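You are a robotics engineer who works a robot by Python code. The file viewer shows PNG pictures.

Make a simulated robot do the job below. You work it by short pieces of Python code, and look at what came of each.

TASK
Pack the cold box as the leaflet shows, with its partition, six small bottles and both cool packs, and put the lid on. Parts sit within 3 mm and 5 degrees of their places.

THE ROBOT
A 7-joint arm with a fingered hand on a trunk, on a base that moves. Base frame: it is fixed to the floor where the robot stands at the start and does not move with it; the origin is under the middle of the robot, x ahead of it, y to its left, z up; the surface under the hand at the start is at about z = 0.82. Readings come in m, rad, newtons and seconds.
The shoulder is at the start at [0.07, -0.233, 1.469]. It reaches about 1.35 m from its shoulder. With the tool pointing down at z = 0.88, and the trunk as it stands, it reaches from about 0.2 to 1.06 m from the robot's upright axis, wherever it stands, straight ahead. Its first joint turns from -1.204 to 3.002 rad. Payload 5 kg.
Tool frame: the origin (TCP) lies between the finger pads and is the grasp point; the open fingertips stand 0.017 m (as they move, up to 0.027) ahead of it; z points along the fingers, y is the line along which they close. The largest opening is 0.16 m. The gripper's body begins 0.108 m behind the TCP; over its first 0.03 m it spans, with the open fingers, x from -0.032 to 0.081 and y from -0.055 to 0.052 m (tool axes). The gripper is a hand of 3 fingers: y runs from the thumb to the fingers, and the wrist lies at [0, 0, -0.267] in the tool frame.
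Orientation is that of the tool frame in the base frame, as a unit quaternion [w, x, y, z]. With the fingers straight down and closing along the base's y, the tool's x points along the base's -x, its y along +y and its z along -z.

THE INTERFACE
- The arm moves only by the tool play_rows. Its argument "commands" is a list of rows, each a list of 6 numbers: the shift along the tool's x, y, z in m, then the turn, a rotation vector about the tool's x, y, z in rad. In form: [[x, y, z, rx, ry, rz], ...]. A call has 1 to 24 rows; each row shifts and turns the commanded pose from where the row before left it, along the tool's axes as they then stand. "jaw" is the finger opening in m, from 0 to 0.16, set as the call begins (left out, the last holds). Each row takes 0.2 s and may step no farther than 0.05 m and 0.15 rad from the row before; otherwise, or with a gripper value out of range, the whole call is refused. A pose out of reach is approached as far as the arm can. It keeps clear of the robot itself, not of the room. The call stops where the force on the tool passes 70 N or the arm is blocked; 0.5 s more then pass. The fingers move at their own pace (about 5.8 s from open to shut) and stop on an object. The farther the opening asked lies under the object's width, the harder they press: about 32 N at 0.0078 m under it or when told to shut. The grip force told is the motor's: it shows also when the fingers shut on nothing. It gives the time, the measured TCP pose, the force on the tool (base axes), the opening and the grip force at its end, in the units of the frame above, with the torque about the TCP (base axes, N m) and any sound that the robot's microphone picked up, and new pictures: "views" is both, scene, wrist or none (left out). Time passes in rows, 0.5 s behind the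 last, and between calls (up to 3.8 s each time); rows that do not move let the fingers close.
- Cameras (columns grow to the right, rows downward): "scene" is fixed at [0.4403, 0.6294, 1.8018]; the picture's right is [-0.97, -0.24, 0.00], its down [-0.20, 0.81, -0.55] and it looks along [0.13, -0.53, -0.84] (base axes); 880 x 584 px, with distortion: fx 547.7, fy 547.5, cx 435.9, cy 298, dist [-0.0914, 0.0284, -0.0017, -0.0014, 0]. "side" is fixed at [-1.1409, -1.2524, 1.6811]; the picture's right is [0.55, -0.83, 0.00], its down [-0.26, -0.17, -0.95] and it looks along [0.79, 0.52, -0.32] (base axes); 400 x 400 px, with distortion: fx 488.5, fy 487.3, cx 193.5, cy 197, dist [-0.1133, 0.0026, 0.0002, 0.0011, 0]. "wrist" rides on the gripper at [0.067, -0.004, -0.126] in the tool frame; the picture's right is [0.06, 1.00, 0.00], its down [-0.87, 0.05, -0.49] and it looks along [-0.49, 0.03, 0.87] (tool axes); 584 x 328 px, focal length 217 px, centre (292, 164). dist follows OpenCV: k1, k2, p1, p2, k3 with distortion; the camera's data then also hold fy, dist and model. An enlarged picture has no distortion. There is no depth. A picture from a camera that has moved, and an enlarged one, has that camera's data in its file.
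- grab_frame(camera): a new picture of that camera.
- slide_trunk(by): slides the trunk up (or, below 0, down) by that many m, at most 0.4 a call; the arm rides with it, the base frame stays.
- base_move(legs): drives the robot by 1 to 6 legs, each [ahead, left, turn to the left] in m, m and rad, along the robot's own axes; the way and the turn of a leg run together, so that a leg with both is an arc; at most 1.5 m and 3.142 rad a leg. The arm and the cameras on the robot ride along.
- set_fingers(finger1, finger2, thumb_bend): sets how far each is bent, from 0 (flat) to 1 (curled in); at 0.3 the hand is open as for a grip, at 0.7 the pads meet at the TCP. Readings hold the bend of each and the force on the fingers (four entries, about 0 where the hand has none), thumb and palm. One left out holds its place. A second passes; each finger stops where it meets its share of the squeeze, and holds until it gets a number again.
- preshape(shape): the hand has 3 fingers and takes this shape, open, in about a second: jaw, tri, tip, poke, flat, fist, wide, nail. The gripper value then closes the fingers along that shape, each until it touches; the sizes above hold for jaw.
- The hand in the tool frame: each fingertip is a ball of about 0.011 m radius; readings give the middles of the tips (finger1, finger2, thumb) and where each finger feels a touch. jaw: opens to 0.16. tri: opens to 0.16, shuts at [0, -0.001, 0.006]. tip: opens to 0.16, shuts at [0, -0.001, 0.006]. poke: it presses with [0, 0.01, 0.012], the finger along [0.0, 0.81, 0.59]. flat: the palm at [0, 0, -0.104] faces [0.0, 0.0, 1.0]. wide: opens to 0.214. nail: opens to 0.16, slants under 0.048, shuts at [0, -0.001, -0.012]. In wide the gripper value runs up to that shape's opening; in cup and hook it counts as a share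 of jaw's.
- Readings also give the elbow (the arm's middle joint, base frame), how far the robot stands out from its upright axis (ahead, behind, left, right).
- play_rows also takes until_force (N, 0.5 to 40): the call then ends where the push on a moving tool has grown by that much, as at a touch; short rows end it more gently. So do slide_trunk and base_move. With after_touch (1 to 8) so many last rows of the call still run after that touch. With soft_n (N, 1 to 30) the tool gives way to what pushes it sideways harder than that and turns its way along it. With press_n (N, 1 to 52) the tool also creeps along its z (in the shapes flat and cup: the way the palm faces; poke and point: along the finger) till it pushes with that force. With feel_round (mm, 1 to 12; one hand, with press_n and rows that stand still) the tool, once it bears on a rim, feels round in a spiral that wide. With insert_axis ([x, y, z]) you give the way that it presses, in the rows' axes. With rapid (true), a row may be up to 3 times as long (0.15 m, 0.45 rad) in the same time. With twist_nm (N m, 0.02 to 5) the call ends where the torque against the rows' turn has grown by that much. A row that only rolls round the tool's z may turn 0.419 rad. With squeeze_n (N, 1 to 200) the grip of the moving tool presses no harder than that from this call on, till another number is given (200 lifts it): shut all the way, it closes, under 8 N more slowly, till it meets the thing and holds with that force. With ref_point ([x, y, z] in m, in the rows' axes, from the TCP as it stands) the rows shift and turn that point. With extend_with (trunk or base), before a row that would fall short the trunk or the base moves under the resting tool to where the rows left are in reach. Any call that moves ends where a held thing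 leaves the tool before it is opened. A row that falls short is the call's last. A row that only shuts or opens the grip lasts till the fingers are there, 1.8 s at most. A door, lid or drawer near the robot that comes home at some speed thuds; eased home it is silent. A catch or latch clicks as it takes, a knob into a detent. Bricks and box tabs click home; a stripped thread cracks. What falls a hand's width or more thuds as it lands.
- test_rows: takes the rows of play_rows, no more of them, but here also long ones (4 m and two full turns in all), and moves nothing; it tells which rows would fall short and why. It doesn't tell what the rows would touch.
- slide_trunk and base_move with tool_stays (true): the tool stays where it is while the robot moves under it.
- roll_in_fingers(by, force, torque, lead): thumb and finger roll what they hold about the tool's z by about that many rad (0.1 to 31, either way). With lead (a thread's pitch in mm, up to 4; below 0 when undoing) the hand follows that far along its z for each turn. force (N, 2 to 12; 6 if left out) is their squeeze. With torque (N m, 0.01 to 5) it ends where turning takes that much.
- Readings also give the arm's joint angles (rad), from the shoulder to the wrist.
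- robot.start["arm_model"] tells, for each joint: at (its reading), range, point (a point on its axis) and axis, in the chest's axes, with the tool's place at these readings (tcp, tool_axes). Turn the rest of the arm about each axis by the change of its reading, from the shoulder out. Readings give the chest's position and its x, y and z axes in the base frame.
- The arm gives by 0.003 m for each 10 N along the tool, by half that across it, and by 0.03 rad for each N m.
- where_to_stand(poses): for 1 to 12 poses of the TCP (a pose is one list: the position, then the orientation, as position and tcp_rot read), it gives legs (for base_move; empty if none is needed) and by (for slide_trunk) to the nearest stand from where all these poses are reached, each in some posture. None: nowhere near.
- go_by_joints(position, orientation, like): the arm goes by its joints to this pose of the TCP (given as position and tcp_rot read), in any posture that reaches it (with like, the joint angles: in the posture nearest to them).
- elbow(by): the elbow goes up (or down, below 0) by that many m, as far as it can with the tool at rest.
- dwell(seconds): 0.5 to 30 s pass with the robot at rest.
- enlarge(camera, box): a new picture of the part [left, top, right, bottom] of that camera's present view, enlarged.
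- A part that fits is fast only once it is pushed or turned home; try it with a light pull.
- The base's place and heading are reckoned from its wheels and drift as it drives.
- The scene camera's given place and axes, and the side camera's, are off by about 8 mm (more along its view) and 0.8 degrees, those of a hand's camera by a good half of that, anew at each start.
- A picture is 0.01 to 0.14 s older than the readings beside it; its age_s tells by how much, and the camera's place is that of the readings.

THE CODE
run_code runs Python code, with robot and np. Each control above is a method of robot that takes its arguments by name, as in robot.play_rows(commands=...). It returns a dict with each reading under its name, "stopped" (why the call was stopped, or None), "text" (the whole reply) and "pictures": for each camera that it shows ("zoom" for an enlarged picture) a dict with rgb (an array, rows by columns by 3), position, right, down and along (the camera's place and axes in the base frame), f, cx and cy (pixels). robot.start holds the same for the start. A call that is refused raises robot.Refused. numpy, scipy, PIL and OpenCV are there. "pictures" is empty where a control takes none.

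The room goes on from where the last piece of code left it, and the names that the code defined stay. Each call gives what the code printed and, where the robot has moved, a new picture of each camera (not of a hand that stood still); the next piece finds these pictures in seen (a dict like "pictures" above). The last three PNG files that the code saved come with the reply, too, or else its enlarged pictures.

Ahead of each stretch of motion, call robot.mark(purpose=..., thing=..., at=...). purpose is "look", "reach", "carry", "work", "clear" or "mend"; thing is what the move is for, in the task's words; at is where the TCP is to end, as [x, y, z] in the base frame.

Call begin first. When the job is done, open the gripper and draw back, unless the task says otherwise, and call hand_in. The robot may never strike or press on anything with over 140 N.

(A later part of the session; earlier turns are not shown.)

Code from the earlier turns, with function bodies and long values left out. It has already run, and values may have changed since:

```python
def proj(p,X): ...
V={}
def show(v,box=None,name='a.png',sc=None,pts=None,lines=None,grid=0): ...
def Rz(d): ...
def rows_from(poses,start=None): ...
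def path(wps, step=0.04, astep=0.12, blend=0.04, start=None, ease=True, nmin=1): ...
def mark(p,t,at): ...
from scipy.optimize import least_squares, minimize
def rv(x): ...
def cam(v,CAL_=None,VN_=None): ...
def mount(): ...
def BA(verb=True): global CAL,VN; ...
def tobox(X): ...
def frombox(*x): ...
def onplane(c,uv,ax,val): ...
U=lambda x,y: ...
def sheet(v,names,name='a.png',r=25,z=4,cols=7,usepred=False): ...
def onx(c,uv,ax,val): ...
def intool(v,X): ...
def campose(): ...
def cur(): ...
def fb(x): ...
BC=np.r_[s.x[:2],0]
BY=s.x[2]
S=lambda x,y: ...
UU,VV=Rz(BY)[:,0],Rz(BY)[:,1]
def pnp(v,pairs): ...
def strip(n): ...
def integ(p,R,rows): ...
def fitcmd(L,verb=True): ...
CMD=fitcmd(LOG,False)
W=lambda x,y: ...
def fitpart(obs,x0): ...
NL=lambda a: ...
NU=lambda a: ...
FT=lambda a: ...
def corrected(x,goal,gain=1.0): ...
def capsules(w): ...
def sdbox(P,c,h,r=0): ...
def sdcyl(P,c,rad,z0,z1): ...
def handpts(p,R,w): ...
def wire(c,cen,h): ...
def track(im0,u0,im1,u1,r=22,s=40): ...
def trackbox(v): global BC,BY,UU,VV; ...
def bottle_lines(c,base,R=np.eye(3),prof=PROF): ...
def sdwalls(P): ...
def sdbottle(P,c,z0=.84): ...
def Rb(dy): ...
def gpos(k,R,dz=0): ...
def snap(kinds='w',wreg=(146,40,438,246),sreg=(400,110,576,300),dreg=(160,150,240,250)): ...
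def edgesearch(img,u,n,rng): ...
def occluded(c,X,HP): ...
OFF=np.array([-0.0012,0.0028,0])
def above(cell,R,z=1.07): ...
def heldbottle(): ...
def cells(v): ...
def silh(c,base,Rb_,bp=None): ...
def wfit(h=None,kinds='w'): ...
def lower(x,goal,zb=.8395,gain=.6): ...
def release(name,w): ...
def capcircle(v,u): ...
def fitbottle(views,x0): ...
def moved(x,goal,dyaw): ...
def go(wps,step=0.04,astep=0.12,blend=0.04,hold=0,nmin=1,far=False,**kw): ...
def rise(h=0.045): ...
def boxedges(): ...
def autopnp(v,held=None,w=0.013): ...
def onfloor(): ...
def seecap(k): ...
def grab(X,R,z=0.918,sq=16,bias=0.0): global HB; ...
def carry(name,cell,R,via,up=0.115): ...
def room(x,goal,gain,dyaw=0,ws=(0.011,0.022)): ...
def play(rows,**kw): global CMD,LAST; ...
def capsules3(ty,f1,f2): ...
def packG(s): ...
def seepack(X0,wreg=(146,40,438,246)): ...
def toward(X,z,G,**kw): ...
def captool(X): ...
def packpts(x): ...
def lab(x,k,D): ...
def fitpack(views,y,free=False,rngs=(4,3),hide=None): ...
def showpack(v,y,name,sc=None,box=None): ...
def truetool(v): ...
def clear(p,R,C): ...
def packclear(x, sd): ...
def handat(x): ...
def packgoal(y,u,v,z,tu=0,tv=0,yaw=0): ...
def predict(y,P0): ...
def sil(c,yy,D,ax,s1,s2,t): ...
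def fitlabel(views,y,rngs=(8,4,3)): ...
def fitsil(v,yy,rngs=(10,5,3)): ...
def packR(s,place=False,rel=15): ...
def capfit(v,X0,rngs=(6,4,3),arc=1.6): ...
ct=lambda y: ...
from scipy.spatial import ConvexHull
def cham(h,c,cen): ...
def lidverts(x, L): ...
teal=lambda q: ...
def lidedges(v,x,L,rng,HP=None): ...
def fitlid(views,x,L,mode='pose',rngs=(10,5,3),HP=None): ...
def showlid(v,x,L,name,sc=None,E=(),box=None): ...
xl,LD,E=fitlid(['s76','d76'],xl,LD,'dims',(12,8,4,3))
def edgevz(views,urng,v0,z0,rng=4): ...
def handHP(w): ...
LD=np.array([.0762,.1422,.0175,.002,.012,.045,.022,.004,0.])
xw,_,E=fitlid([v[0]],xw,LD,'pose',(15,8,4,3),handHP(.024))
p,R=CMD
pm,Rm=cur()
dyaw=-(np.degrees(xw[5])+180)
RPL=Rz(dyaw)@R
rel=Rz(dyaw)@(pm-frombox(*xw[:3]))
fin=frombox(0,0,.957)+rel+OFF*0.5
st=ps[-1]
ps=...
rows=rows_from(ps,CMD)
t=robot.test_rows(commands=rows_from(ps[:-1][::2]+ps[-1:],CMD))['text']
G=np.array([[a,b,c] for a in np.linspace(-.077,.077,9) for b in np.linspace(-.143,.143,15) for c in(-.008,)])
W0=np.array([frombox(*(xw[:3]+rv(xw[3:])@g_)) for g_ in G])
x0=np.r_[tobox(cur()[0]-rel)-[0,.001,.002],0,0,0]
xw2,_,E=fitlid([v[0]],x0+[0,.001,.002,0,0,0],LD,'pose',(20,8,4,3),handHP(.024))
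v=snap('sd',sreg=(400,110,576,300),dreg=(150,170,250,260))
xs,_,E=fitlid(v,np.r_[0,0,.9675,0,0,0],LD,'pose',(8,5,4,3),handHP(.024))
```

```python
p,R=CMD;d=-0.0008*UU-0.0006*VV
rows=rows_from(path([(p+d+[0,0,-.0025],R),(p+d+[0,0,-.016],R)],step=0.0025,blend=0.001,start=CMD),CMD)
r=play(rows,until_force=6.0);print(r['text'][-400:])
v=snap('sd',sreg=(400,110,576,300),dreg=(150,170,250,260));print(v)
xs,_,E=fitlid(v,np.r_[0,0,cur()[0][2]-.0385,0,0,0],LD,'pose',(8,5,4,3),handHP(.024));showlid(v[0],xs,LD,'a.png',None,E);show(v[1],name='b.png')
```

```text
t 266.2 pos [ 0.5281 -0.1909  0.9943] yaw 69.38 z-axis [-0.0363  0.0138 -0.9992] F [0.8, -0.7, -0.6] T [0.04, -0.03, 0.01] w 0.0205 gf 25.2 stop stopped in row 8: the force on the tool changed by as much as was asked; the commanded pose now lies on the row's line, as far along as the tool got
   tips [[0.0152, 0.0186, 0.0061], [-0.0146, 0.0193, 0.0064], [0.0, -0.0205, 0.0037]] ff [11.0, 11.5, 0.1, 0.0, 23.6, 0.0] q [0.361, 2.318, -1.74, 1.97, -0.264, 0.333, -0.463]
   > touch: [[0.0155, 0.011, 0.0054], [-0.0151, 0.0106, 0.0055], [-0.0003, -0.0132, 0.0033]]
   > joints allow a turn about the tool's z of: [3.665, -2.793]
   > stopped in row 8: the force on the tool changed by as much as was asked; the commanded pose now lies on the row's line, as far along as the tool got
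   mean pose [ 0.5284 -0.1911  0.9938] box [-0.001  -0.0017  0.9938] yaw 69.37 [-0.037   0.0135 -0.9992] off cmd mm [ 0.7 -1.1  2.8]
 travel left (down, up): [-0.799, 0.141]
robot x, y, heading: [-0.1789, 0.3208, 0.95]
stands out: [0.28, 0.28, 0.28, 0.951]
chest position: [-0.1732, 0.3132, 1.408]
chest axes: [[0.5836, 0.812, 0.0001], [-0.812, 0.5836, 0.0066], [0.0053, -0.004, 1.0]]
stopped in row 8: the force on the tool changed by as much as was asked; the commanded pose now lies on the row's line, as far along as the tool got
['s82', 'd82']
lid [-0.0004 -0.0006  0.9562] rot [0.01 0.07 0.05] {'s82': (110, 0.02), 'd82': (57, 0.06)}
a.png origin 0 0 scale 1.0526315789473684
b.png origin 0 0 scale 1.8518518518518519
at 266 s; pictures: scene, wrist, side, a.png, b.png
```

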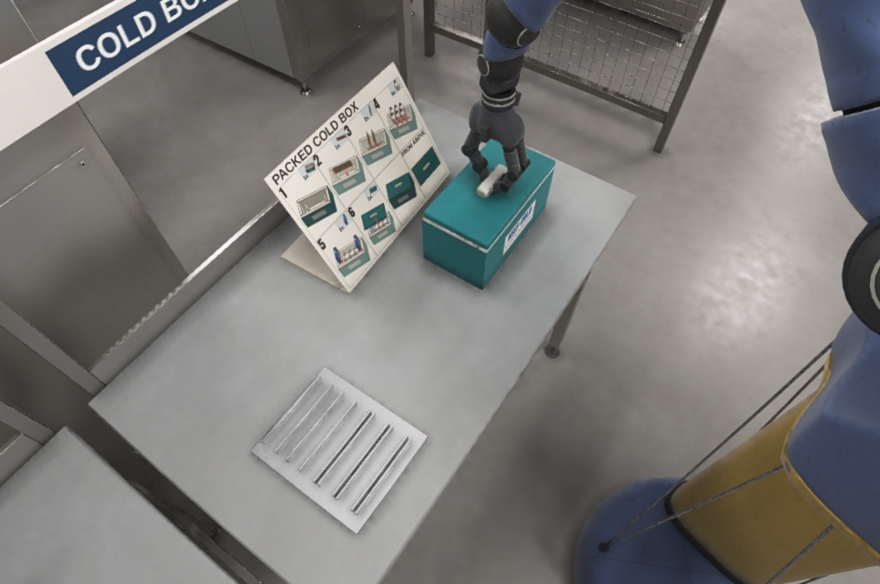

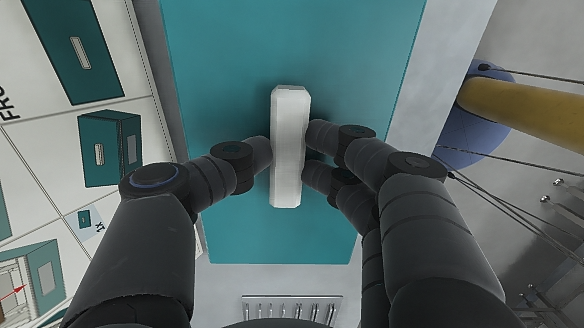

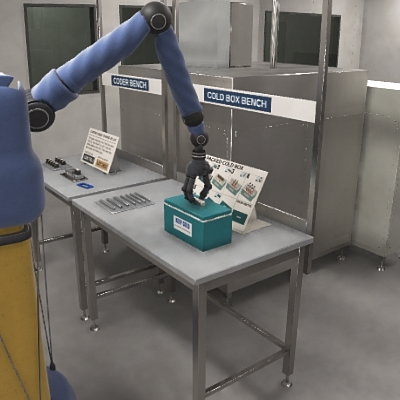

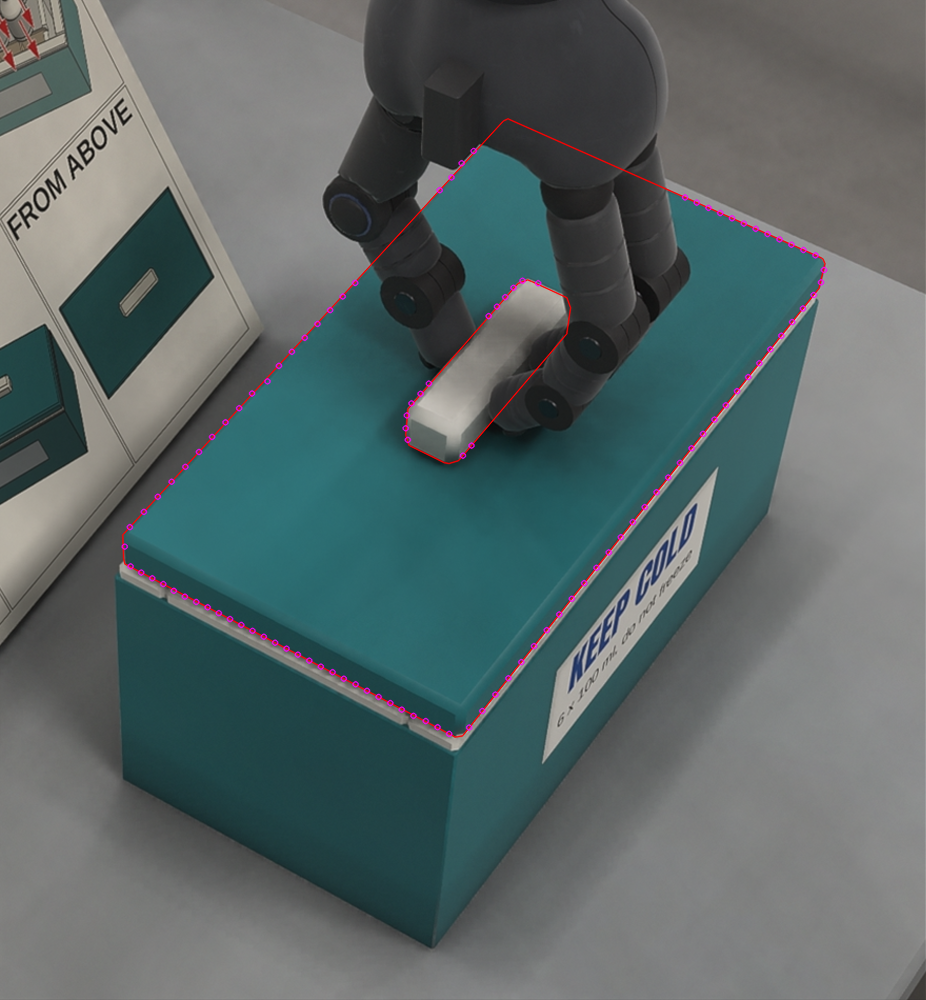

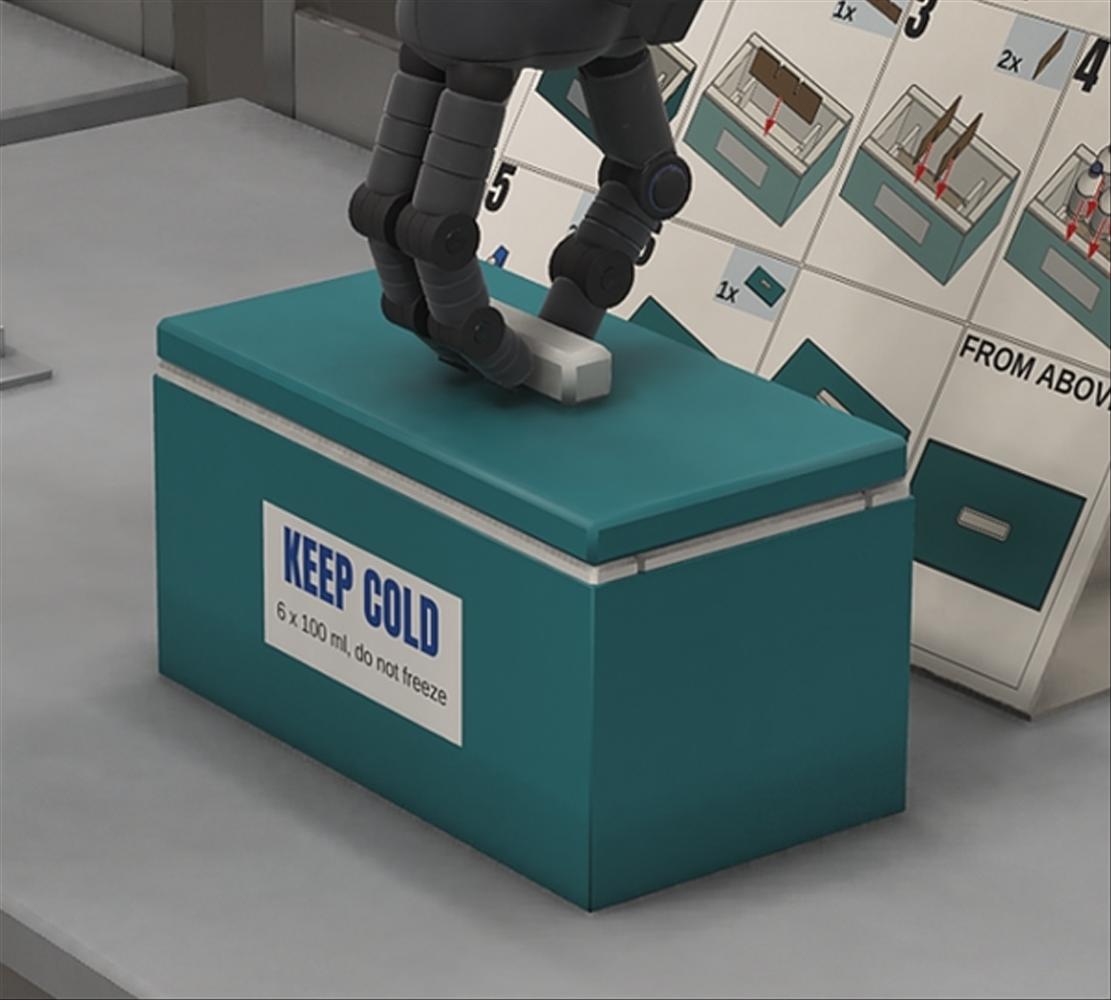

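```python
p0_,_=cur();mark('work','lid',p0_)
LAST=r=robot.play_rows(commands=[[0]*6]*6,press_n=30);print(r['text'])
v=snap('sd',sreg=(400,110,576,300),dreg=(150,170,250,260));print(v)
xs,_,E=fitlid(v,xs,LD,'pose',(8,5,4,3),handHP(.024));show(v[1],name='b.png')
```

```text
clock: 267.6
position: [0.5288, -0.1895, 0.9926]
tcp_rot: [-0.01, -0.569, 0.822, 0.015]
contact_force: [0.7, 2.0, 28.5]
mean force: [0.75, 0.72, 21.76]
torque: [0.03, 0.03, 0.04]
gripper_width: 0.0219
grasp_force: 24.8
shape: jaw
bend: [0.66, 0.66, 0.65]
finger forces: [15.0, 15.2, 0.0, 0.0, 29.9, 0.1]
fingertips: [[0.0151, 0.0199, 0.0052], [-0.0149, 0.0198, 0.0049], [0.0004, -0.0196, 0.0047]]
touch: [[0.0144, 0.0128, 0.005], [-0.0154, 0.0111, 0.0047], [-0.0004, -0.0125, 0.0046]]
joint angles: [0.361, 2.307, -1.742, 1.962, -0.262, 0.333, -0.461]
elbow: [0.3321, -0.1208, 1.7339]
joints allow a turn about the tool's z of: [3.665, -2.793]
trunk travel left (down, up): [-0.799, 0.141]
robot x, y, heading: [-0.1789, 0.3208, 0.95]
stands out: [0.28, 0.28, 0.28, 0.951]
chest position: [-0.1754, 0.3152, 1.4094]
chest axes: [[0.5836, 0.812, 0.0], [-0.812, 0.5836, 0.0039], [0.0032, -0.0023, 1.0]]
['s83', 'd83']
lid [-0.0004  0.0001  0.9561] rot [0.06 0.1  0.03] {'s83': (108, 0.03), 'd83': (56, 0.03)}
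b.png origin 0 0 scale 1.8518518518518519
at 268 s; pictures: scene, wrist, side, b.png
```

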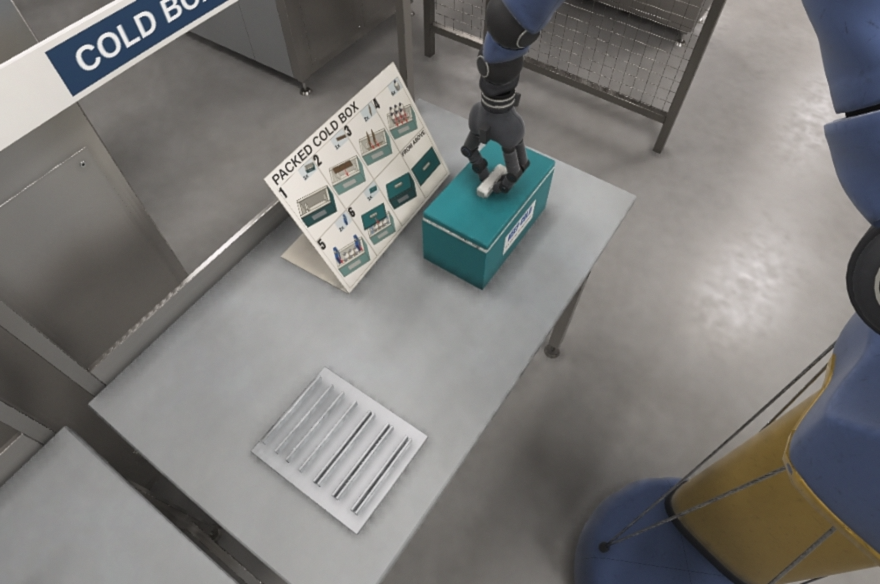

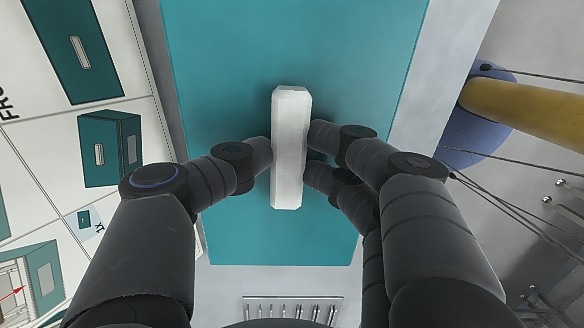

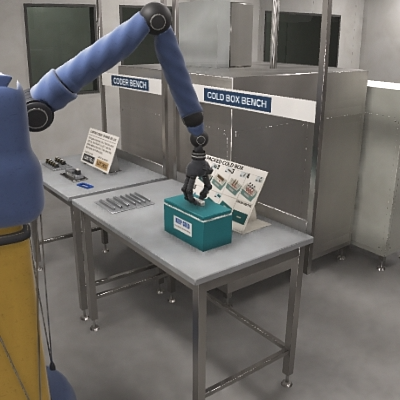

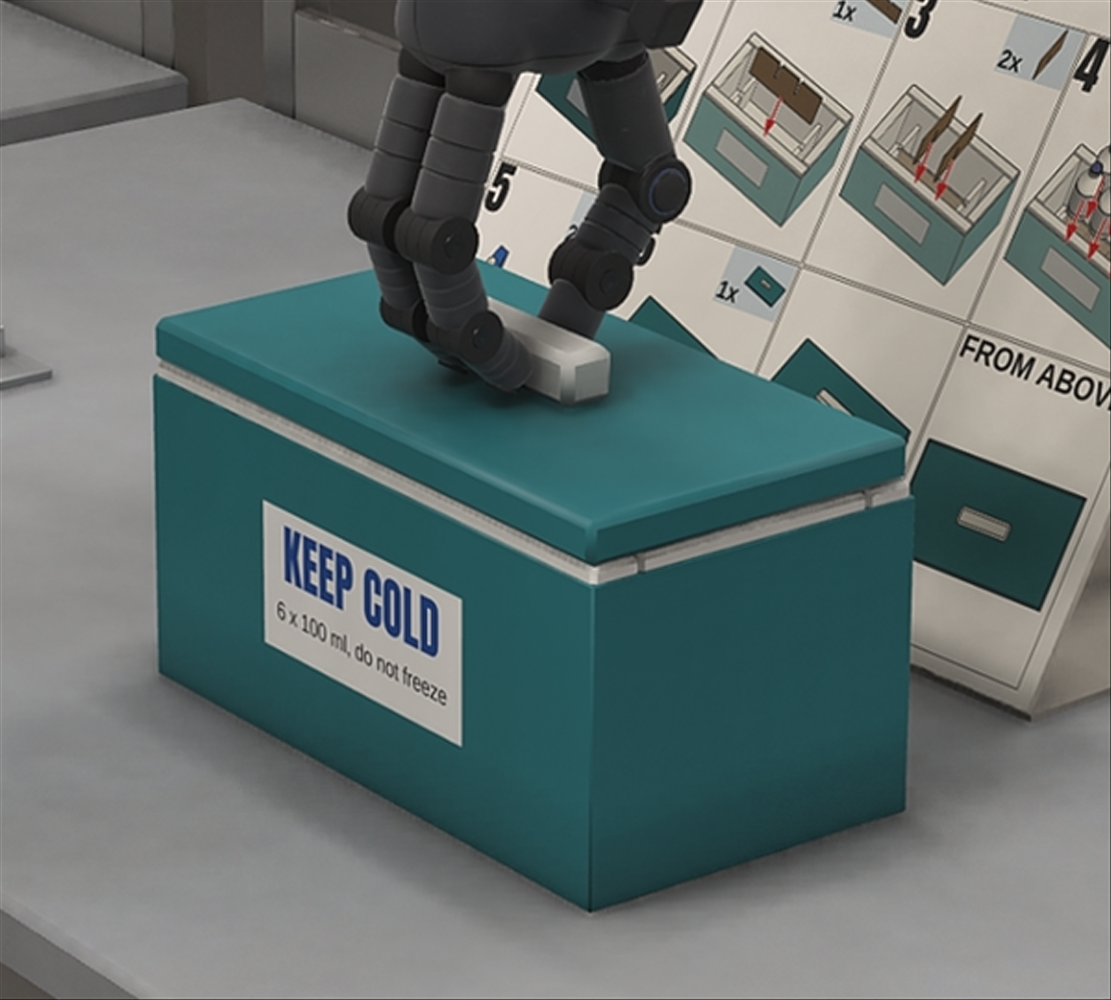

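```python
# rim walls as chamfered boxes, silhouettes against the background in the lid-off pictures
def rimfit(views):
    a=np.array([.9565,.002,.0762,.1422])
    vt=lambda a:BC+cham((a[2],a[3],.03),a[1],(0,0,a[0]-.03))@Rz(BY).T
    for rng in(4,3):
        E=[]
        for v in views:
            c=cam(v);img=V[v]['rgb'].astype(np.float32);P=vt(a);U=np.array([proj(c,p) for p in P]);H=ConvexHull(U).vertices
            for i,j in zip(H,np.roll(H,-1)):
                if min(P[i][2],P[j][2])<.94 or np.linalg.norm(U[j]-U[i])<20: continue
                t=U[j]-U[i];t/=np.linalg.norm(t);n=np.array([t[1],-t[0]])
                for s in np.linspace(.04,.96,25):
                    e=edgesearch(img,proj(c,P[i]+(P[j]-P[i])*s),n,rng)
                    if e is not None and e[1]>e[2]+15: E.append((c,i,j,s,n,e[0],v))
        def f(z):
            P=vt(np.r_[z,a[1:]]);return [(proj(c,P[i]+(P[j]-P[i])*s)-u)@n for c,i,j,s,n,u,v in E]
        s=least_squares(f,a[:1],x_scale=1e-3,loss='cauchy');a[0]=s.x[0]
    print(views,'rim top',a[0].round(4),len(E),np.median(np.abs(s.fun)).round(2))
rimfit(['d78']);rimfit(['s78']);trackbox('s83')
v=snap('w',wreg=(0,40,219,220));show(v[0],name='a.png');show('d83',(270,250,400,340),'b.png',8)
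```

```text
['d78'] rim top 0.9562 50 0.02
['s78'] rim top 0.957 50 0.49
box [  0.5299  -0.1899 -20.3712] moved [ 1.4 -0.8] 0.28 ['kTL', 'kTR', 'kBL', 'kBR'] 0.2
a.png origin 0 0 scale 1.3888888888888888
b.png origin 270 250 scale 8
at 268 s; pictures: a.png, b.png
```

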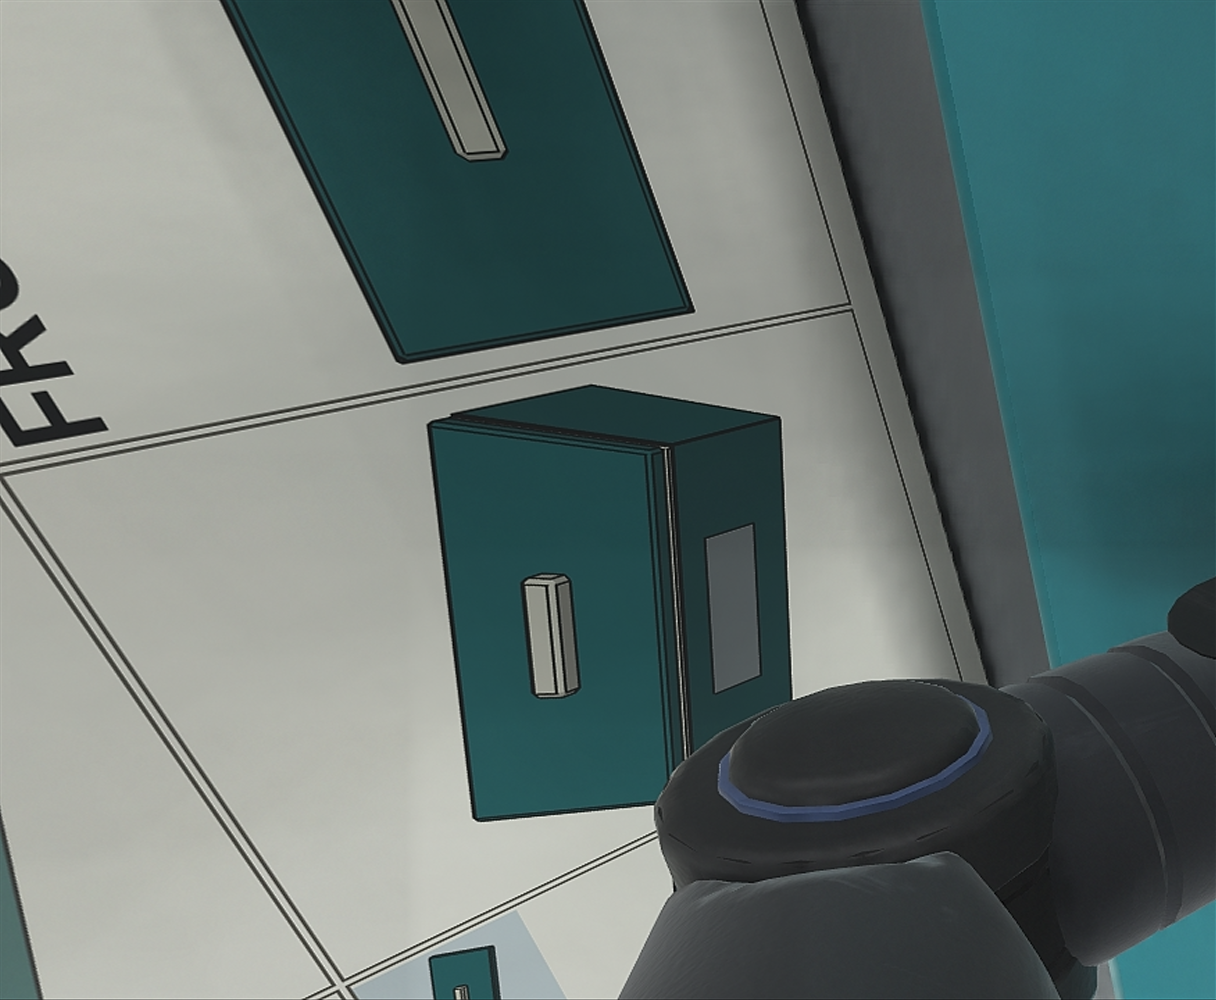

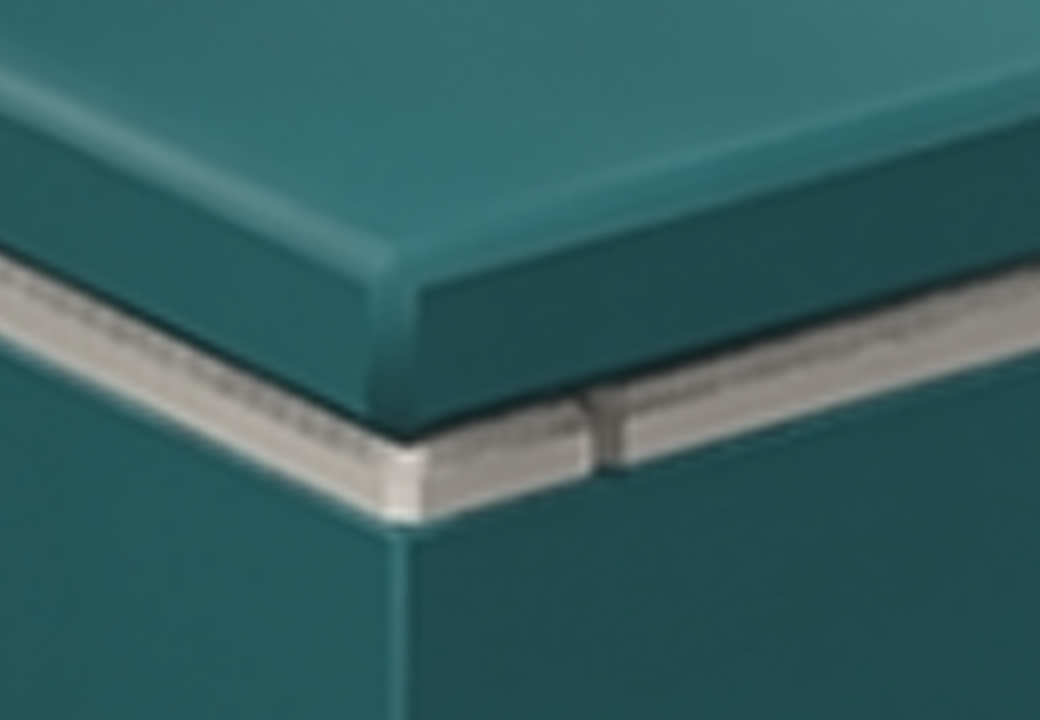

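```python
q=robot.grab_frame(camera='wrist');print(q.get('contact_force'),q.get('position'))
CMD=cur();p,R=CMD
mark('work','lid',p+[0,0,.002])
rows=rows_from(path([(p+[0,0,.0108],R)],step=0.003,start=CMD),CMD)+[[0]*6]*2
LAST=r=robot.play_rows(commands=rows);print(r['text'][:520])
v=snap('sd',sreg=(400,110,576,300),dreg=(150,170,250,260));print(v)
xs,_,E=fitlid(v,xs,LD,'pose',(12,6,4,3),handHP(.024));show(v[1],name='b.png')
```

```text
None None
clock: 269.1
position: [0.5294, -0.191, 0.9939]
tcp_rot: [-0.011, -0.569, 0.822, 0.016]
contact_force: [0.5, -1.2, 2.0]
mean force: [1.04, -0.06, 1.61]
torque: [0.01, -0.03, 0.01]
gripper_width: 0.0214
grasp_force: 25.2
shape: jaw
bend: [0.66, 0.66, 0.65]
finger forces: [11.5, 11.7, 0.1, 0.0, 24.5, 0.0]
fingertips: [[0.0151, 0.0199, 0.0052], [-0.0155, 0.0201, 0.0054], [0.0003, -0.0212, 0.0047]]
touch: [[0.0154, 0.0126, 0.0049], [-0.0141, 0.0118, 0.005], [-0.0003, -0.0116, 0.0035]]
joint angles: [0.36, 2.316, -1.74,
['s85', 'd85']
lid [-0.0004 -0.0008  0.9561] rot [-0.09  0.03 -0.03] {'s85': (106, 0.02), 'd85': (57, 0.04)}
b.png origin 0 0 scale 1.8518518518518519
at 269 s; pictures: scene, wrist, side, b.png
```

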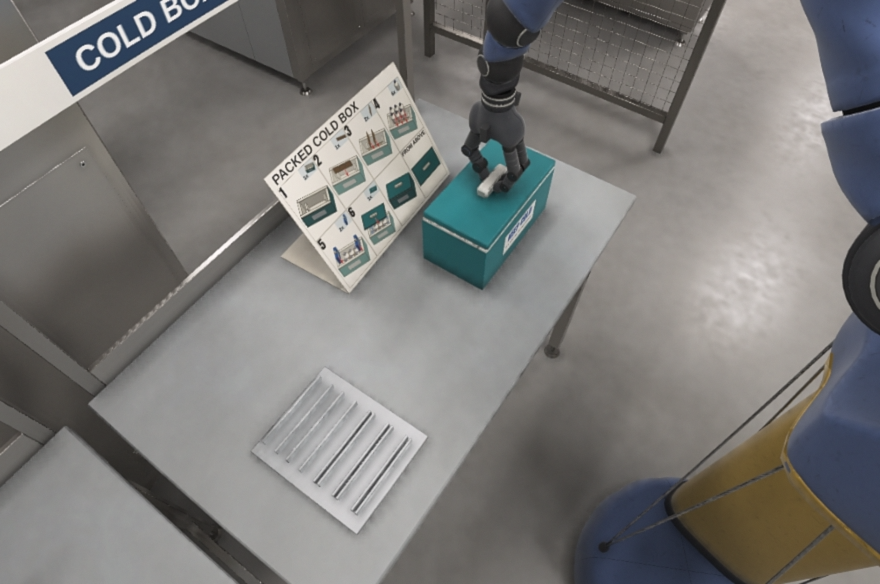

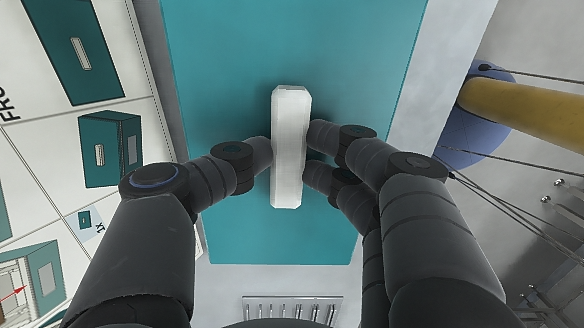

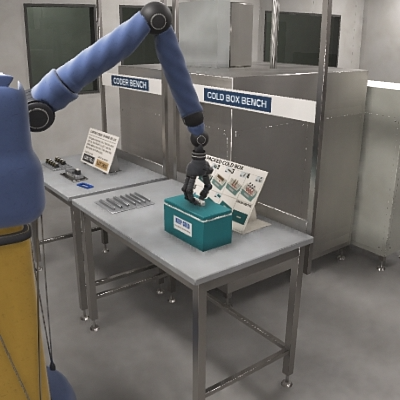

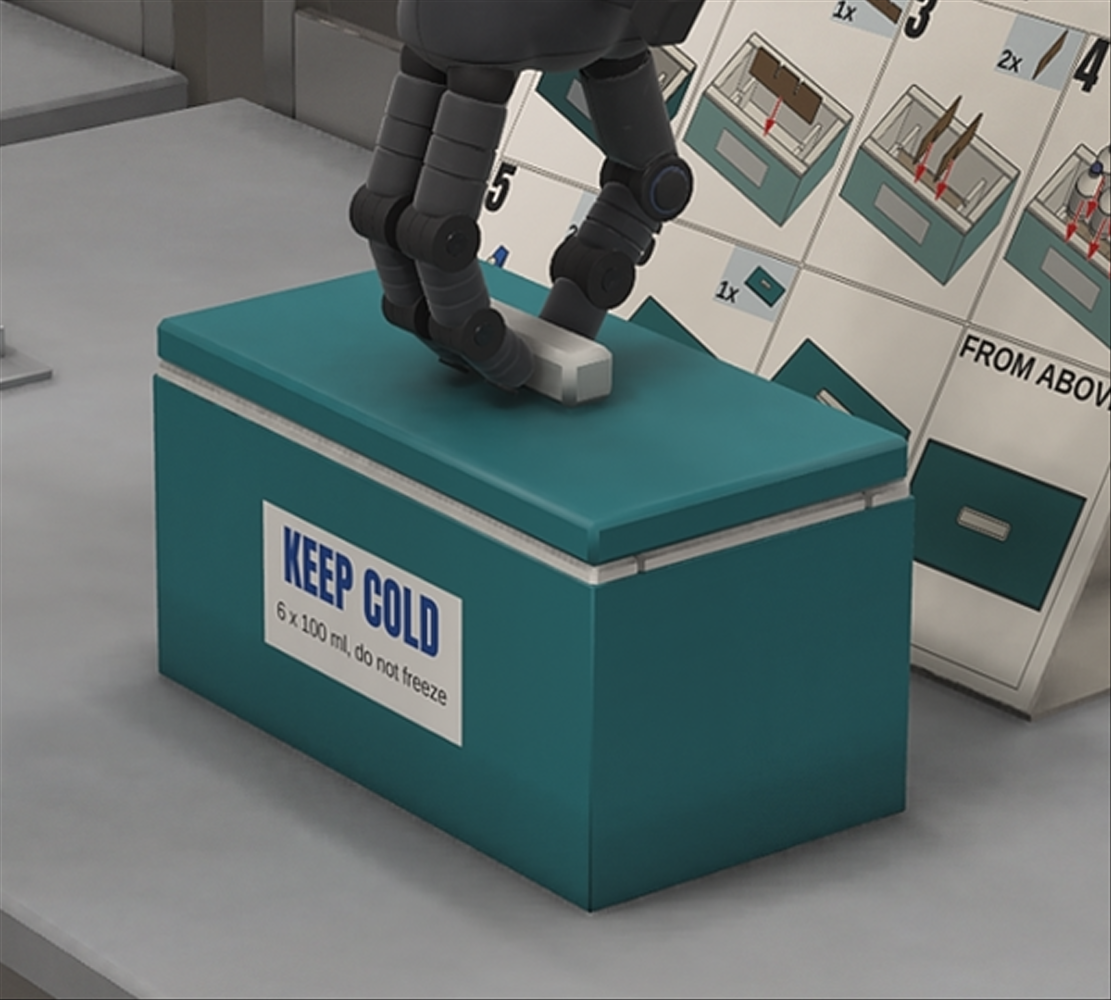

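```python
CMD=cur();p,R=CMD;e=p+[0,0,.14]-0.03*UU
mark('clear','lid',e)
r=play([[0]*6],jaw=0.04)
r=go([(p+[0,0,.05],R),(e,R)],step=0.03,far=True,jaw=0.06)
v=snap('sd',sreg=(400,110,576,300),dreg=(150,170,250,260));print(v)
trackbox(v[0])
xs,_,E=fitlid(v,xs,LD,'pose',(8,5,4,3),handHP(.06));show(v[0],name='a.png');show(v[1],name='b.png')
```

```text
t 270.6 pos [ 0.5289 -0.1907  0.9938] yaw 69.79 z-axis [-0.0341  0.0104 -0.9994] F [-0.8, 0.3, 3.8] T [-0.03, -0.07, 0.0] w 0.0448 gf 0.1 stop None
   tips [[0.0152, 0.0302, 0.0062], [-0.0151, 0.0306, 0.0056], [0.0001, -0.0362, 0.0047]] ff [0.0, 0.1, 0.0, 0.0, 3.1, 0.0] q [0.36, 2.316, -1.74, 1.97, -0.258, 0.328, -0.468]
   > mean force: [0.28, -0.14, 2.5]
   > touch: [-, -, [-0.0001, -0.0399, 0.0181]]
   > joints allow a turn about the tool's z of: [3.665, -2.793]
   mean pose [ 0.5291 -0.191   0.9938] box [-0.0003 -0.0012  0.9938] yaw 69.78 [-0.0333  0.0114 -0.9994] off cmd mm [ 0.2 -0.4 -0.4]
rows 6
t 272.3 pos [ 0.5015 -0.1801  1.1335] yaw 69.96 z-axis [-0.0375  0.0152 -0.9992] F [0.2, -0.5, -0.2] T [0.0, 0.01, -0.01] w 0.0594 gf 0.1 stop None
   tips [[0.0157, 0.0393, 0.0069], [-0.0146, 0.0402, 0.0064], [-0.0001, -0.0423, 0.0058]] ff [0.0, 0.0, 0.1, 0.0, 0.0, 0.0] q [0.297, 2.564, -1.662, 2.066, -0.293, 0.489, -0.483]
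   > joints allow a turn about the tool's z of: [3.665, -2.793]
   mean pose [ 0.5015 -0.1809  1.1337] box [-0.0297 -0.0014  1.1337] yaw 69.94 [-0.0358  0.0143 -0.9993] off cmd mm [ 0.7 -0.8 -0.5]
['s86', 'd86']
box [  0.5299  -0.1897 -20.4006] moved [ 1.4 -0.6] 0.25 ['bFL', 'kTL', 'kTR', 'kBL', 'kBR'] 4.6
lid [-0.0004 -0.0009  0.9562] rot [-0.06  0.11  0.  ] {'s86': (145, 0.03), 'd86': (77, 0.47)}
a.png origin 0 0 scale 1.0526315789473684
b.png origin 0 0 scale 1.8518518518518519
at 272 s; pictures: scene, wrist, side, a.png, b.png
```

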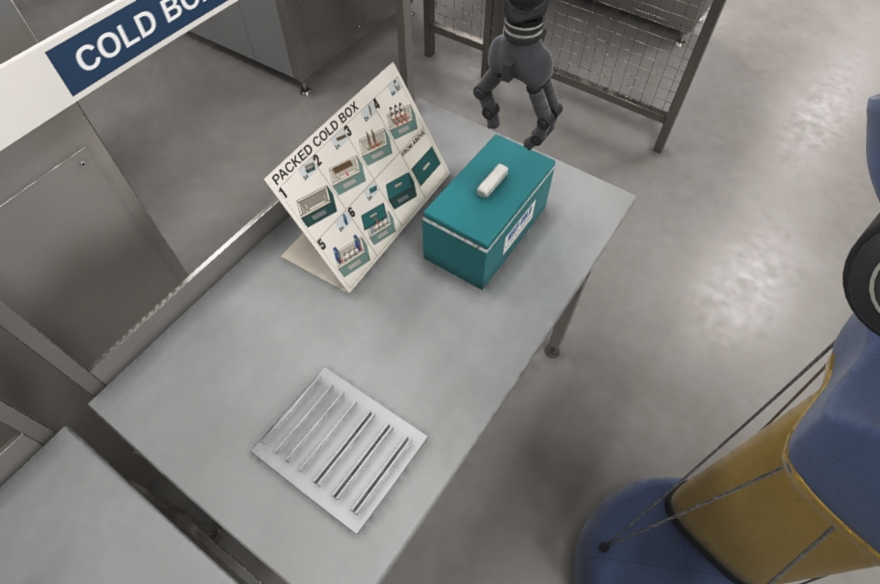

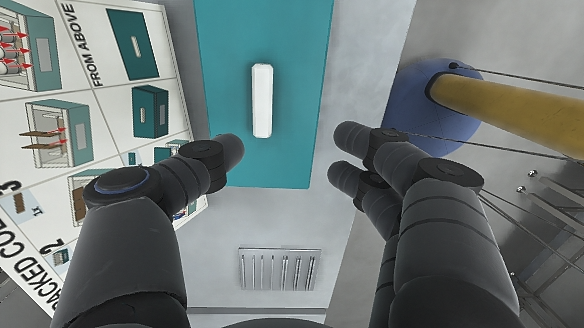

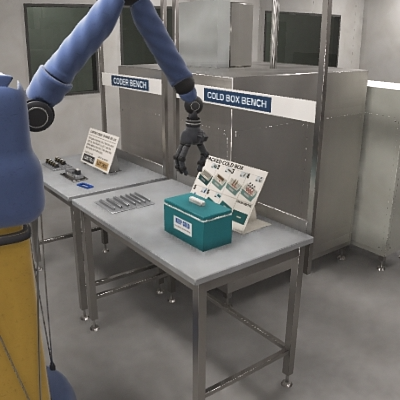

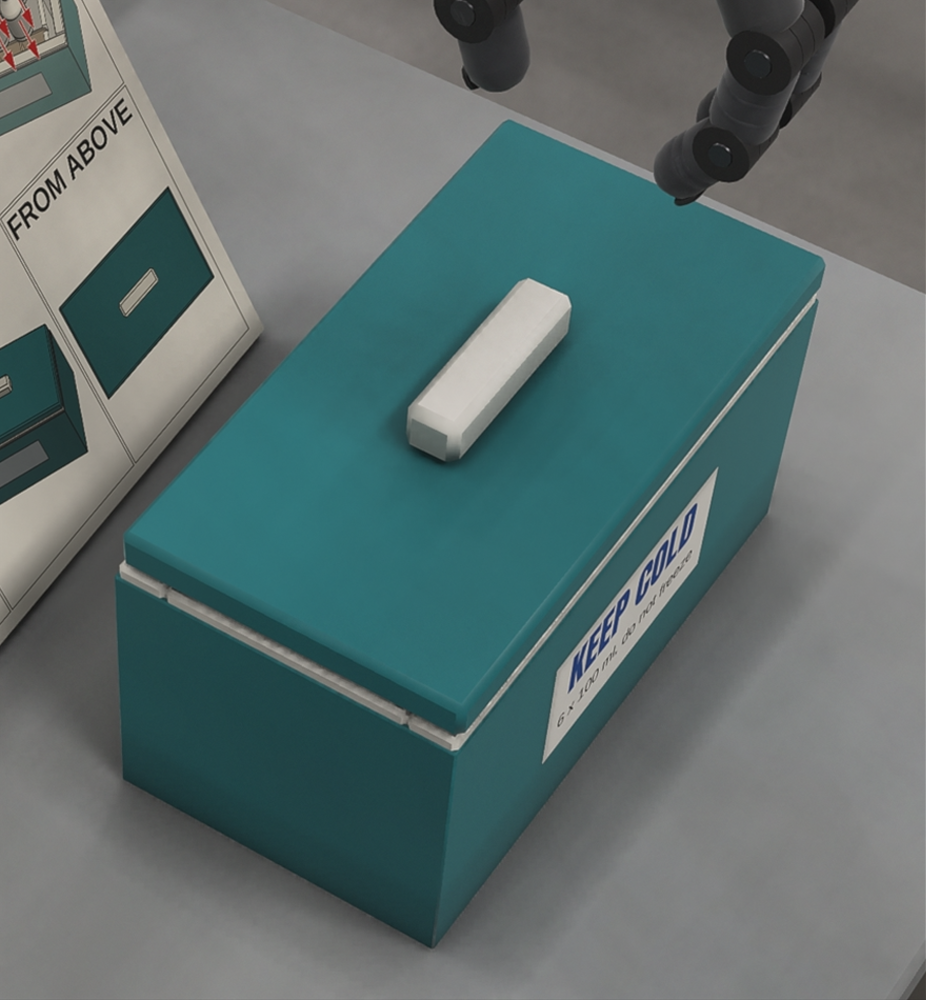

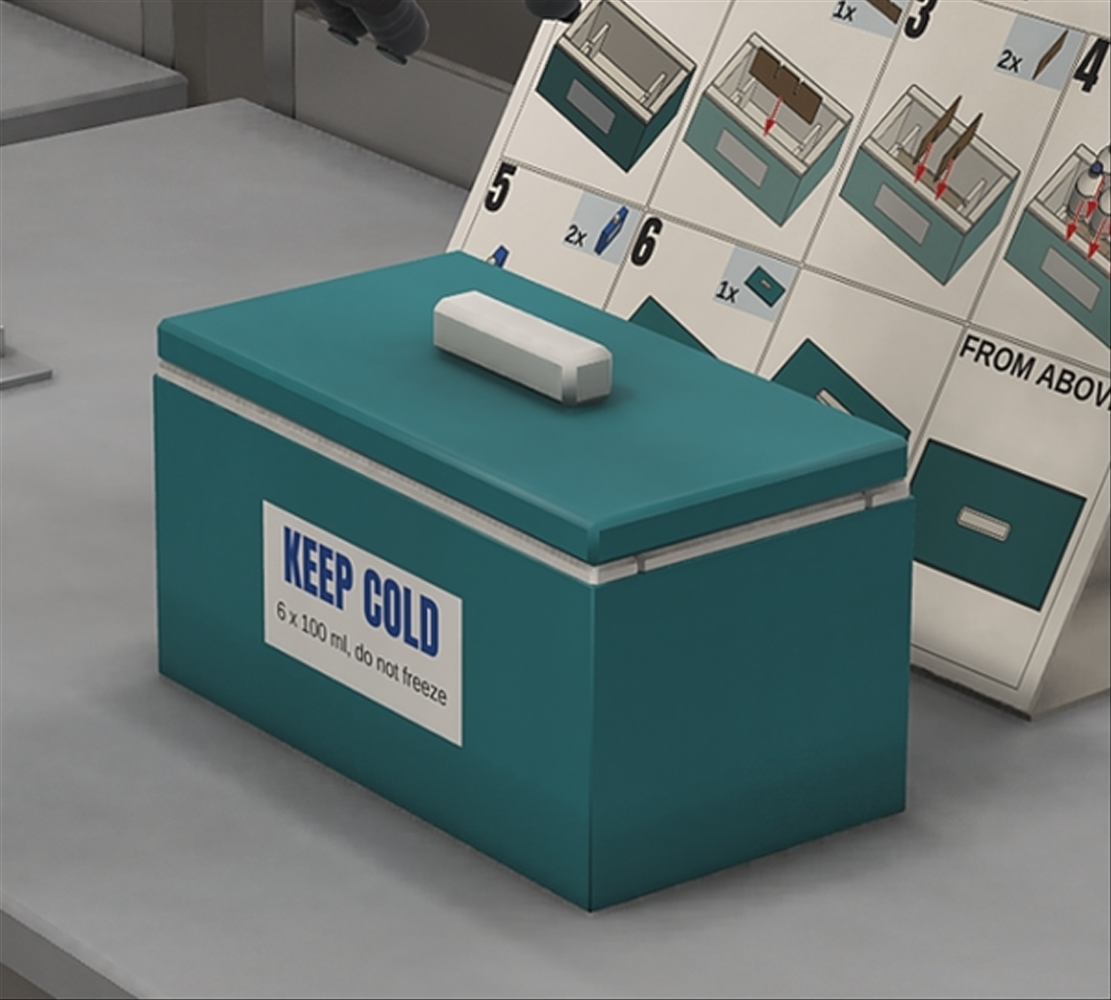

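Request:
hand_in()

```text
Handed in.
```

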